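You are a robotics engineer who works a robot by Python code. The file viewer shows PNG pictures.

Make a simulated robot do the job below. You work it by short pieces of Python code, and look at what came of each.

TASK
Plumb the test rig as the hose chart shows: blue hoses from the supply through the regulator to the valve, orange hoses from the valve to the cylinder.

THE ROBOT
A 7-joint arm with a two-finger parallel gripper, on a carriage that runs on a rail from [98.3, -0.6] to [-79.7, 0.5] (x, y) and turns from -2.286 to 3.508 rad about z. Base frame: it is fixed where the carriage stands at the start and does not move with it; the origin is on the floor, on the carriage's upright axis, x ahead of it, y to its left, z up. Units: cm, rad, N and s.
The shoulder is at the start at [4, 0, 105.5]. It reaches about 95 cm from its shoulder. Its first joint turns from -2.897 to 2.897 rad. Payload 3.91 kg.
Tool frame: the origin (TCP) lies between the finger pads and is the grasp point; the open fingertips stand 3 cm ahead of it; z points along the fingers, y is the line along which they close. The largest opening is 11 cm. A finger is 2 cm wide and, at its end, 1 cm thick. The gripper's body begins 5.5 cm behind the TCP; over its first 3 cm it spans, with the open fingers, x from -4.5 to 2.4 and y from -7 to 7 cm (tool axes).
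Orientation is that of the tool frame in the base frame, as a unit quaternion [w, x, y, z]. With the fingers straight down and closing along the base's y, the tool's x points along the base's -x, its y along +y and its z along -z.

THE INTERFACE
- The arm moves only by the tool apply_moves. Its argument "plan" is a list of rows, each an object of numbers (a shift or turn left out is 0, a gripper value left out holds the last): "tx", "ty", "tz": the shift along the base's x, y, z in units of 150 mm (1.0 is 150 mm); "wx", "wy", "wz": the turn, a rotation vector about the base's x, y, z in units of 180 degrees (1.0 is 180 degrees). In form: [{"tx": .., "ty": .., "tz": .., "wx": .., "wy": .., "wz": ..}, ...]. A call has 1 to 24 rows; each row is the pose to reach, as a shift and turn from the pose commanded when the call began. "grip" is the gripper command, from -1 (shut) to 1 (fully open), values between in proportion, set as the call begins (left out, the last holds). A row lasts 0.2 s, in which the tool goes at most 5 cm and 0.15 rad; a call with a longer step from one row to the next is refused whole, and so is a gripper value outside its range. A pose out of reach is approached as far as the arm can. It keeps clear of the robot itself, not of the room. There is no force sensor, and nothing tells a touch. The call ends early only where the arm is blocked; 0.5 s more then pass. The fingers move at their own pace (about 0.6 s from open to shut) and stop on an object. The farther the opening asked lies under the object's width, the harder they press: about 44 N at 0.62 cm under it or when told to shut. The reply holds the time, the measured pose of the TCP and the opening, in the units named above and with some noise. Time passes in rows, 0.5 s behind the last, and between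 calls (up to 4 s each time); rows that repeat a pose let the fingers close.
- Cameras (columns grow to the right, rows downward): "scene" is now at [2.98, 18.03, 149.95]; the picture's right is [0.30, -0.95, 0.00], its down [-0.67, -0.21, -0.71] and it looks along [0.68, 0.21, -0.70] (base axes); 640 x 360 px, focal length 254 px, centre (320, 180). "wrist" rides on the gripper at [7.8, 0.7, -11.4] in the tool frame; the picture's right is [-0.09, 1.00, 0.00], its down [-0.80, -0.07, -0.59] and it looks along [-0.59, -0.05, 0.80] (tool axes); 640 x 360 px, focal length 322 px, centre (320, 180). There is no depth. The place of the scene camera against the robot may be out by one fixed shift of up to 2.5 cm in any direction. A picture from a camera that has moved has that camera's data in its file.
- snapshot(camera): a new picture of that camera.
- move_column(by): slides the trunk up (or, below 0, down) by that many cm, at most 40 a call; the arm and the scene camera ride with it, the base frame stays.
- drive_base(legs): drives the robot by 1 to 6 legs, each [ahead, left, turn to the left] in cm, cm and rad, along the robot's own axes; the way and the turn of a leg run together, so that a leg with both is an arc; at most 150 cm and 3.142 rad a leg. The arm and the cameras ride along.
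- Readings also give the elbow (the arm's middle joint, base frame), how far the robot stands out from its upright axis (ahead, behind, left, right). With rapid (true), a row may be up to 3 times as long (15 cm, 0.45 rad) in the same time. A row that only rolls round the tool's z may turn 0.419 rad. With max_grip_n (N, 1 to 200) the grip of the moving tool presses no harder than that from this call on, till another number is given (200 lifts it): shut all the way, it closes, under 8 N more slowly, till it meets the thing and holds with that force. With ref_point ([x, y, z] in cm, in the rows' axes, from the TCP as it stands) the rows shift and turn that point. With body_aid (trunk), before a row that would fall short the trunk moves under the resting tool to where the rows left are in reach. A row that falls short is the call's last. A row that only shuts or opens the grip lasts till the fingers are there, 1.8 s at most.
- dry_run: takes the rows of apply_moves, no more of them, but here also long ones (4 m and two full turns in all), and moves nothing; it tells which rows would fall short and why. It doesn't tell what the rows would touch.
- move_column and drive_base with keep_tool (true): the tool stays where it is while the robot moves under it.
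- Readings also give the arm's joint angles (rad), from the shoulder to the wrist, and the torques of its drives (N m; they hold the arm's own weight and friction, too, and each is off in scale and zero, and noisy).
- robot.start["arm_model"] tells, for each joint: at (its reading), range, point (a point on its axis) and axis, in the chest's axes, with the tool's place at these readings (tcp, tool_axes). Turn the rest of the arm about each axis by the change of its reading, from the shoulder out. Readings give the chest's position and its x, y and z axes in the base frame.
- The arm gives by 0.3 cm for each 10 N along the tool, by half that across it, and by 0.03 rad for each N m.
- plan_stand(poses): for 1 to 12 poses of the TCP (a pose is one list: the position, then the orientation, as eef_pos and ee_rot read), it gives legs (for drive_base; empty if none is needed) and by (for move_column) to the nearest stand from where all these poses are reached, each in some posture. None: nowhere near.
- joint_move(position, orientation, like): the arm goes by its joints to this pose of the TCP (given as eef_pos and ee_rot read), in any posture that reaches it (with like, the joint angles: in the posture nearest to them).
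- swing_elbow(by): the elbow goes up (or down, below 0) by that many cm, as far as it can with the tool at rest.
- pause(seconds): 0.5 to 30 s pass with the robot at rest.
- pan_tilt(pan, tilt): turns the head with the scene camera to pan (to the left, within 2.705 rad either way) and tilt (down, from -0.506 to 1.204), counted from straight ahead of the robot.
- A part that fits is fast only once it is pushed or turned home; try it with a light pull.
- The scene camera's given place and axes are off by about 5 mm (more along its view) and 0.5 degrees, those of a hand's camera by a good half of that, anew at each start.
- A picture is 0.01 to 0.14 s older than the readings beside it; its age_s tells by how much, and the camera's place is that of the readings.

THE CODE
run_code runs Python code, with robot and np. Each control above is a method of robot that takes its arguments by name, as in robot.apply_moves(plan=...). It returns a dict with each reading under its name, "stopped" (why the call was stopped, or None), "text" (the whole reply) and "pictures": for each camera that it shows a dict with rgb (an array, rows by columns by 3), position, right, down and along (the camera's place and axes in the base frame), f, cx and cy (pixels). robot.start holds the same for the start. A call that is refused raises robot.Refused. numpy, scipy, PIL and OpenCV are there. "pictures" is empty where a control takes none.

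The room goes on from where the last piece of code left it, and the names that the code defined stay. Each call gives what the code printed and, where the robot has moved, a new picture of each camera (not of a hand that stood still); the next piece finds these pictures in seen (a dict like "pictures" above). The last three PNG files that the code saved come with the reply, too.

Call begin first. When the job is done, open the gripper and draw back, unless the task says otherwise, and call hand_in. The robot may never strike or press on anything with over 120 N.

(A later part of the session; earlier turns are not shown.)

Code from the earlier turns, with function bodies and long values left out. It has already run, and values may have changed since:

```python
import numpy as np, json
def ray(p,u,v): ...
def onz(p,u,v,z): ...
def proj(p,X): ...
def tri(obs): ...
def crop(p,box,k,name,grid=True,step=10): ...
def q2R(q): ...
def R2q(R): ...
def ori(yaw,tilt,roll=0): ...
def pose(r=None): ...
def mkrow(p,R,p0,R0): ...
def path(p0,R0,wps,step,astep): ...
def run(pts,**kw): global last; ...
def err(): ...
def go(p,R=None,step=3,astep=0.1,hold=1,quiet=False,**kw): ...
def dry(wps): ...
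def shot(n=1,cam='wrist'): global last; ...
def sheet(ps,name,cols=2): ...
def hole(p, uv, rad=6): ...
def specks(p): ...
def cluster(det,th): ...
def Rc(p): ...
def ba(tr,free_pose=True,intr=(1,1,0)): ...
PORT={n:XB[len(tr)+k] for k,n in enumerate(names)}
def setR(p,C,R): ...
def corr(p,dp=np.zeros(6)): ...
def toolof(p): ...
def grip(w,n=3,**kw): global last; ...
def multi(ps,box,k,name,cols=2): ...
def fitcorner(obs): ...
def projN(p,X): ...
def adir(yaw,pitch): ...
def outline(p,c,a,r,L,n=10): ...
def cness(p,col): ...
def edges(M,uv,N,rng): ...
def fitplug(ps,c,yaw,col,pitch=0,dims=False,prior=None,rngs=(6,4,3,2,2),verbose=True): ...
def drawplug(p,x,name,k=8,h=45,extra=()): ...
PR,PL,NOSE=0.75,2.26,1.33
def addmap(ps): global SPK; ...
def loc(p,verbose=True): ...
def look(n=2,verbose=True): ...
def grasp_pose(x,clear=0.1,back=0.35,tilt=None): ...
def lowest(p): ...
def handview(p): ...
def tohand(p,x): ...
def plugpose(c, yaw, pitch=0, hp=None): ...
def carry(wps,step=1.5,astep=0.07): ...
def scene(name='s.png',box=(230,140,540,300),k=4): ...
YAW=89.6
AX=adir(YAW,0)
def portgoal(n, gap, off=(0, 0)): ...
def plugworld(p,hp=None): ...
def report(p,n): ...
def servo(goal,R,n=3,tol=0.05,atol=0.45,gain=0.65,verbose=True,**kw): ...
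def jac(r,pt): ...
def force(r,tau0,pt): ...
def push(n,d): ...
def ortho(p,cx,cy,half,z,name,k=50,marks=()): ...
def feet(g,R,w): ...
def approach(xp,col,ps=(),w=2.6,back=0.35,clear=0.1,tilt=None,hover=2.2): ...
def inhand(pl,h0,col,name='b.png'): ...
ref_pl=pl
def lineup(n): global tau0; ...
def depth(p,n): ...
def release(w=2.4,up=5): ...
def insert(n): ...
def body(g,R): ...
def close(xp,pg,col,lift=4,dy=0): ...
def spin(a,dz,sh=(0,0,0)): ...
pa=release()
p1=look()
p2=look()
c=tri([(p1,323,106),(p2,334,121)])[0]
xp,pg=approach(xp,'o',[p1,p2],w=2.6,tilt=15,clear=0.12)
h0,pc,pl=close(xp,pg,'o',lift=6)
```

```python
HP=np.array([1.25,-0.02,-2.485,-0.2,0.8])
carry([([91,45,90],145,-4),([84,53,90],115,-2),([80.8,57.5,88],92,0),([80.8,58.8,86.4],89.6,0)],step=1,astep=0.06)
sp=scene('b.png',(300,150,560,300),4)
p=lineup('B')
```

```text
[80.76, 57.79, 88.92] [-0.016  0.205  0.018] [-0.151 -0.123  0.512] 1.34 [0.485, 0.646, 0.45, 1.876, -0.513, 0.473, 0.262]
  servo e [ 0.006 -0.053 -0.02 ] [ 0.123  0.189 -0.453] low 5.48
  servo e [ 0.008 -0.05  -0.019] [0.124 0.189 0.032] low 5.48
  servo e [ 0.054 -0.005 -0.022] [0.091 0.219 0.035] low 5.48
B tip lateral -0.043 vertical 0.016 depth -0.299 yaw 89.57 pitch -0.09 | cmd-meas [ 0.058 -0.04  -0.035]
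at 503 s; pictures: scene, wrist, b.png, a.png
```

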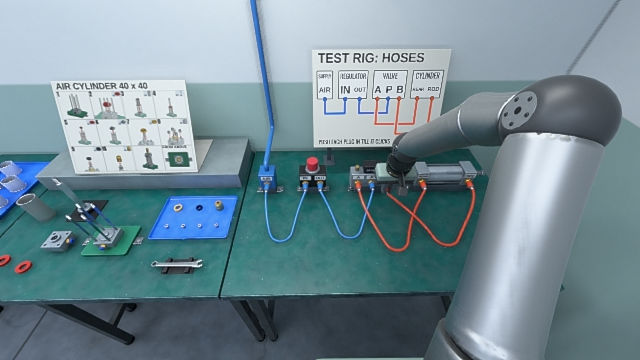

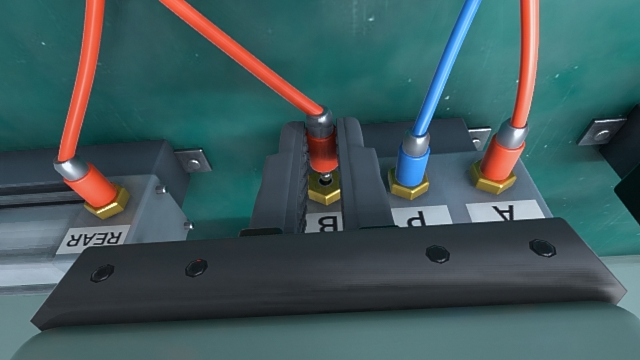

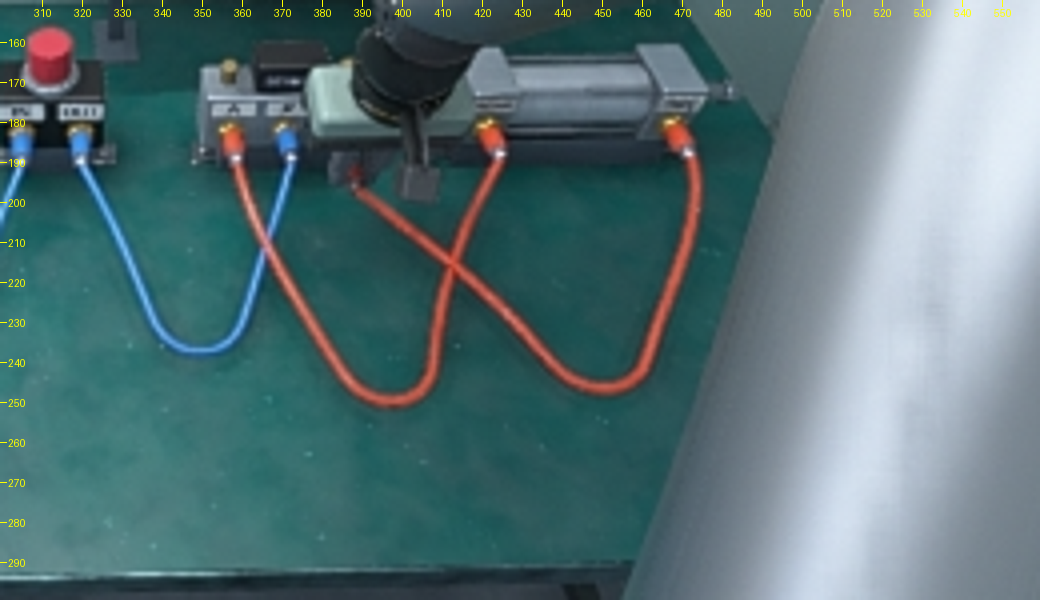

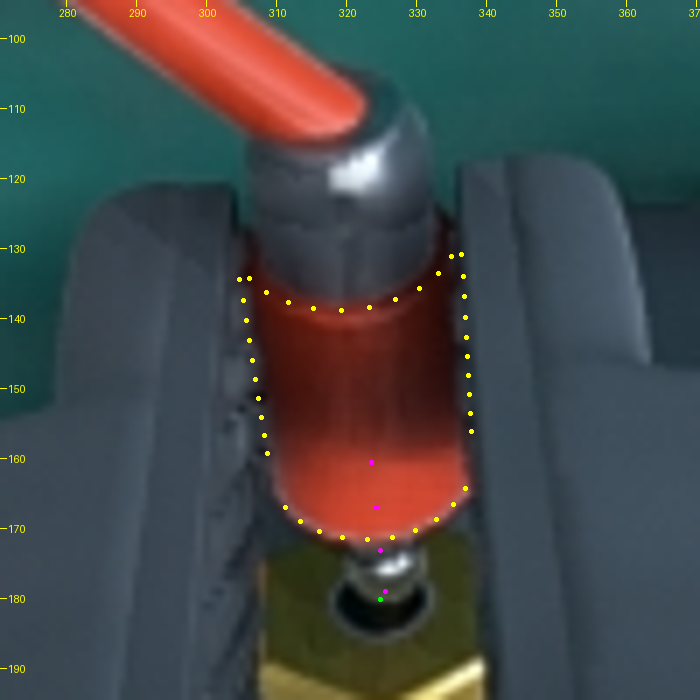

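```python
print(insert('B'))
```

```text
B tip lateral 0.022 vertical -0.064 depth 0.226 yaw 89.38 pitch -0.21 | cmd-meas [ 0.009 -0.07   0.037]
    F [-1.8  1.4 -0. ] w 1.34
B tip lateral 0.024 vertical -0.066 depth 0.497 yaw 89.41 pitch -0.42 | cmd-meas [0.007 0.05  0.026]
    F [-1.5  5.6 -2.1] w 1.34
B tip lateral 0.029 vertical -0.066 depth 0.792 yaw 89.41 pitch -0.57 | cmd-meas [0.001 0.049 0.016]
    F [-1.6  5.9  0.8] w 1.34
B tip lateral 0.022 vertical -0.065 depth 0.925 yaw 89.44 pitch -0.68 | cmd-meas [0.009 0.21  0.009]
    F [-1.4 11.8 -3.3] w 1.34
B tip lateral 0.029 vertical -0.076 depth 1.033 yaw 89.45 pitch -0.98 | cmd-meas [-0.     0.389  0.001]
    F [-1.4 15.4 -4.2] w 1.34
B tip lateral 0.028 vertical -0.081 depth 1.419 yaw 89.46 pitch -0.85 | cmd-meas [-0.001  0.309  0.014]
    F [-1.3 13.1 -3.2] w 1.34
B tip lateral 0.029 vertical -0.090 depth 1.425 yaw 89.45 pitch -1.19 | cmd-meas [-0.001  0.588  0.001]
    F [-1.1 19.5 -3.4] w 1.34
B tip lateral 0.029 vertical -0.072 depth 1.426 yaw 89.42 pitch 0.09 | cmd-meas [-0.005 -0.42   0.064]
    F [-1.8 -7.9  6.5] w 1.34
pull: depth change 0.0006716973611793353
True
at 514 s; pictures: scene, wrist, b.png
```

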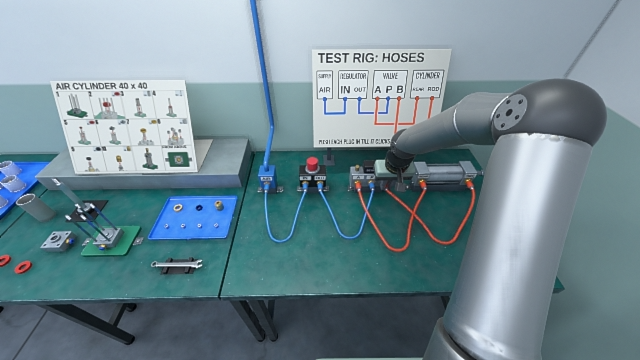

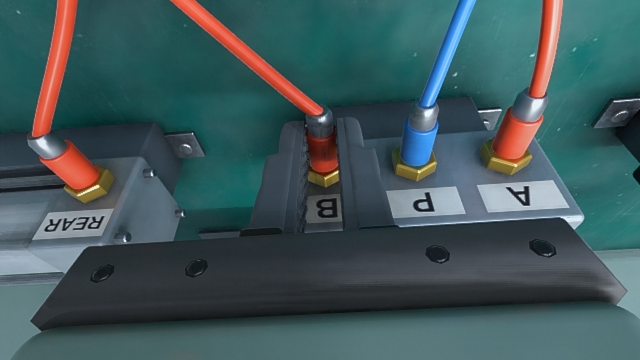

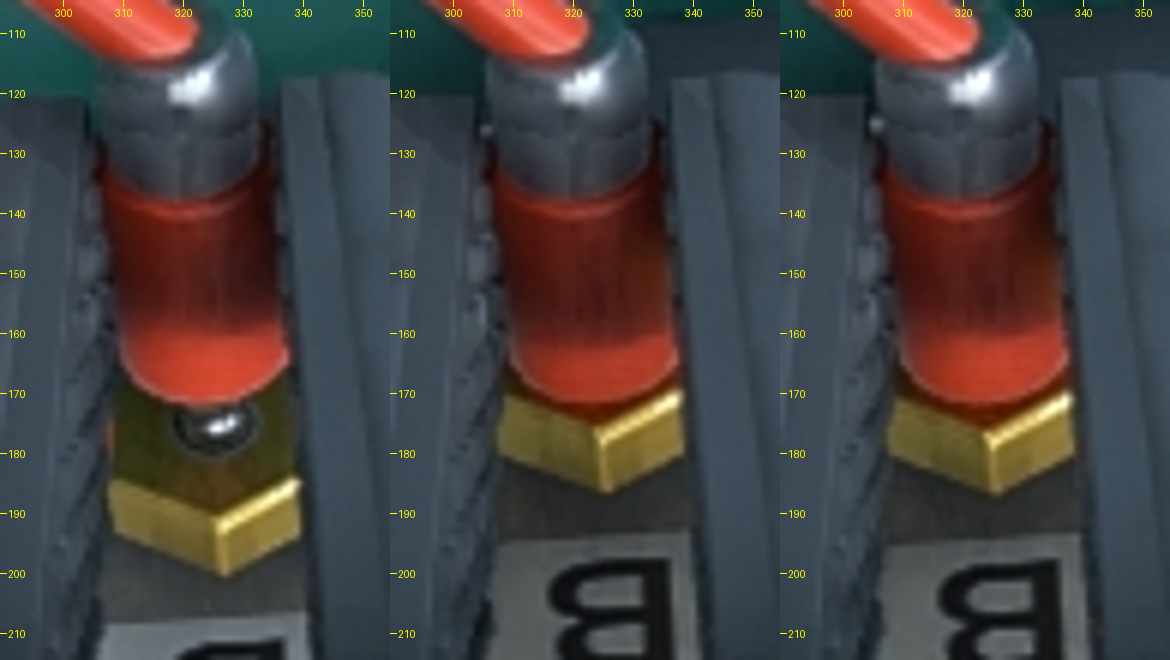

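```python
pa=release()
go([80,58,98],ori(90,8),quiet=True)
grip(11,4)
ins=[]
for x in (47,76,101):
    go([x,60,98.5],ori(90,5),quiet=True);ins.append(look(2))
for n,i,col in (('AIR',0,'b'),('IN',0,'b'),('OUT',0,'b'),('A',1,'o'),('P',1,'b'),('B',1,'o'),('REAR',2,'o'),('ROD',2,'o')):
    c=PORT[n]-AX*PL/2
    x=fitplug([ins[i]],c,YAW,col,prior=[.3,.3,.01,3,.5],rngs=(3,2,2),verbose=False);print(n,'gap to port face %.2f'%((c-x[:3])@AX),'yaw %.1f'%x[3])
multi(ins,(60,0,600,170),2,'a.png',1)
```

```text
width 2.42
at [80.73, 59.59, 93.79] err [-0.04   0.075  0.047] [-0.27   0.073  0.482] w 2.42 q [0.524, 0.609, 0.524, 1.787, -0.454, 0.611, 0.209]
 loc n 10 dp [-0.074 -0.039 -0.14 ] [-0.033 -0.002  0.025] res 0.06
width 10.99
 loc n 17 dp [ 0.067 -0.029  0.051] [-0.011 -0.039 -0.046] res 0.03
 loc n 11 dp [-0.035 -0.093  0.02 ] [-0.033  0.012 -0.089] res 0.04
 loc n 5 dp [0.018 0.041 0.097] [ 0.036 -0.042  0.045] res 0.04
AIR gap to port face -0.01 yaw 89.8
IN gap to port face -0.05 yaw 90.1
OUT gap to port face -0.05 yaw 90.7
A gap to port face 0.03 yaw 90.7
P gap to port face -0.05 yaw 89.6
B gap to port face -0.03 yaw 90.0
REAR gap to port face -0.00 yaw 90.3
ROD gap to port face -0.03 yaw 89.6
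at 530 s; pictures: scene, wrist, a.png
```

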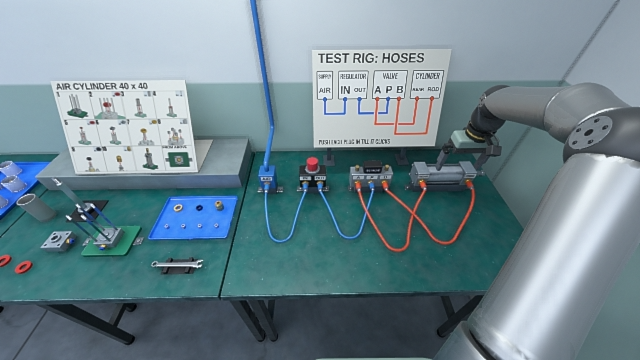

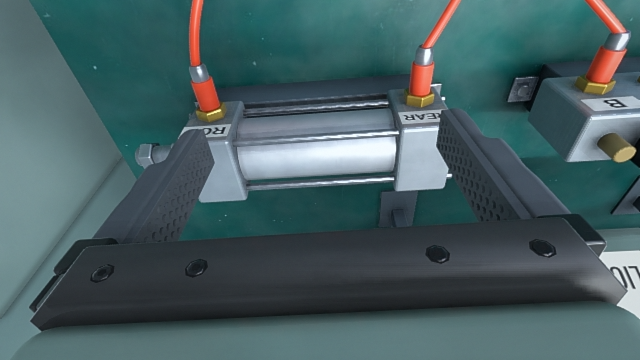

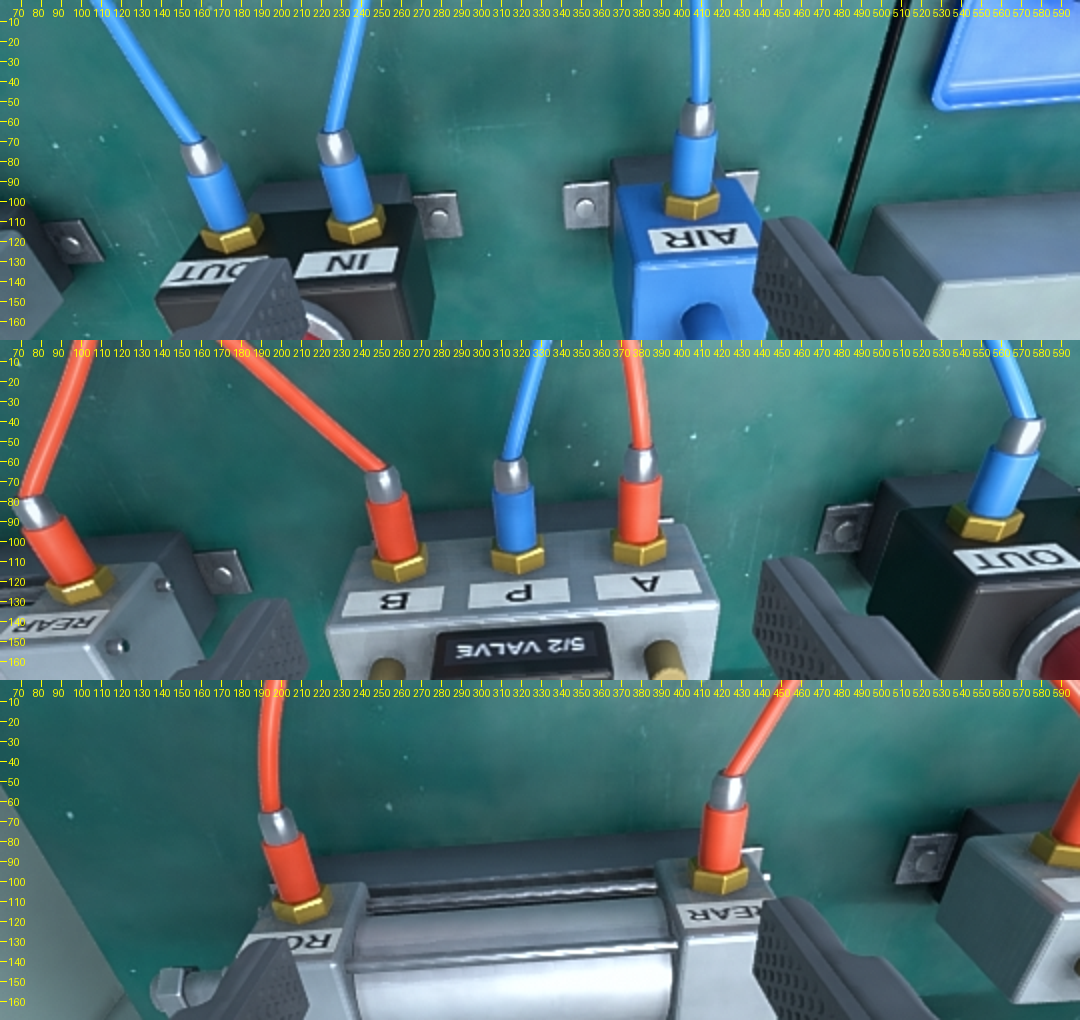

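```python
go([98,38,112],ori(90,5))
last=robot.pause(seconds=3)
sp=scene('a.png',(240,40,500,270),5)
print(last['text'])
```

```text
at [97.82, 38.06, 111.86] err [-0.18  0.06 -0.14] [-0.056 -0.092  0.239] w 10.99 q [1.22, 0.087, 0.628, 1.902, -0.003, 1.096, -0.62]
clock: 534.8
eef_pos: [97.8, 38.09, 111.86]
ee_rot: [-0.031, 0.708, -0.705, -0.029]
width: 10.99
joint angles: [1.218, 0.089, 0.628, 1.901, -0.005, 1.096, -0.618]
joint torques: [0.42, -14.98, -0.01, -5.37, 0.15, -0.2, 0.09]
elbow: [78.22, 7.79, 143.03]
trunk travel left (down, up): [-50.0, 9.0]
robot x, y, heading: [73.02, -0.12, 1.548]
stands out: [43.4, 20.9, 173.7, 46.6]
chest position: [72.94, -0.41, 105.39]
chest axes: [[0.0205, 0.9998, 0.0], [-0.9998, 0.0205, 0.0], [0.0, 0.0, 1.0]]
head pan, tilt: [0.0, 0.801]
at 535 s; pictures: scene, wrist, a.png
```

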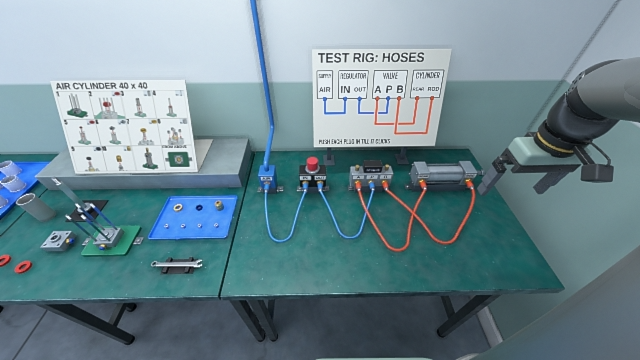

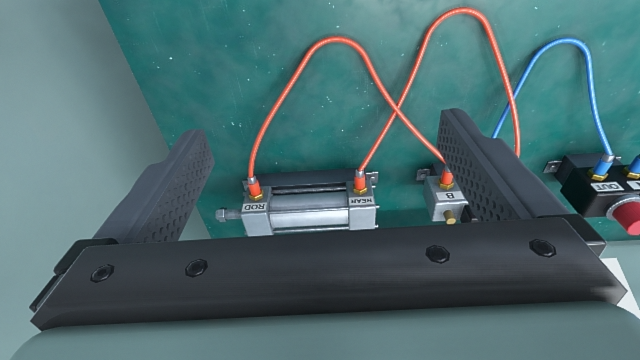

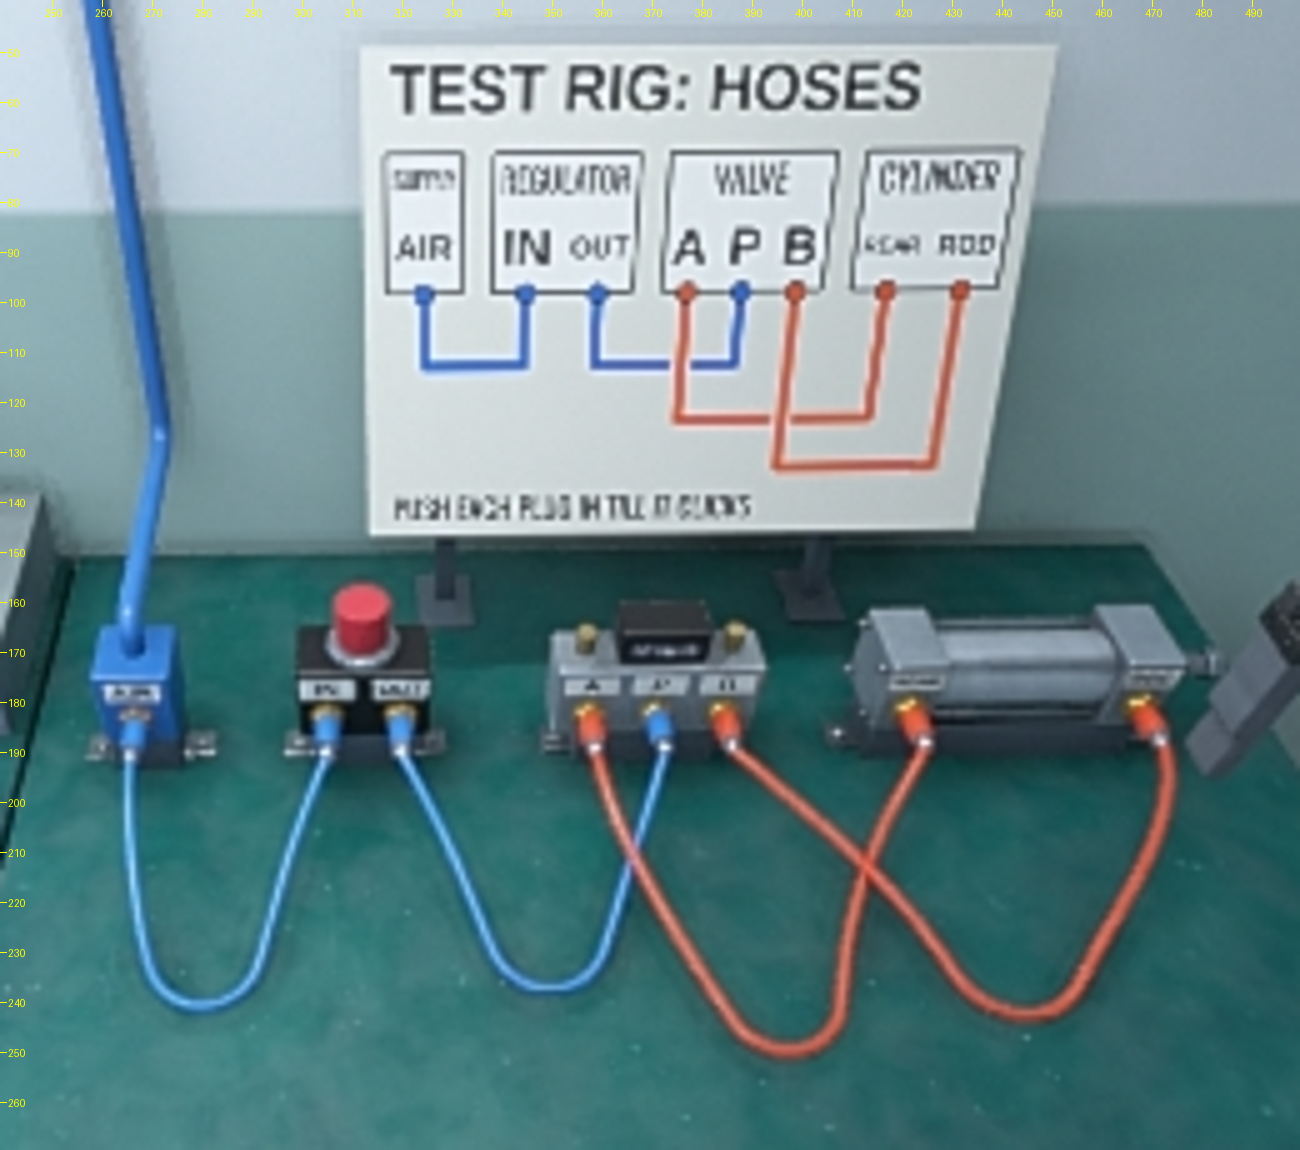

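Request:
hand_in()

```text
Handed in.
```

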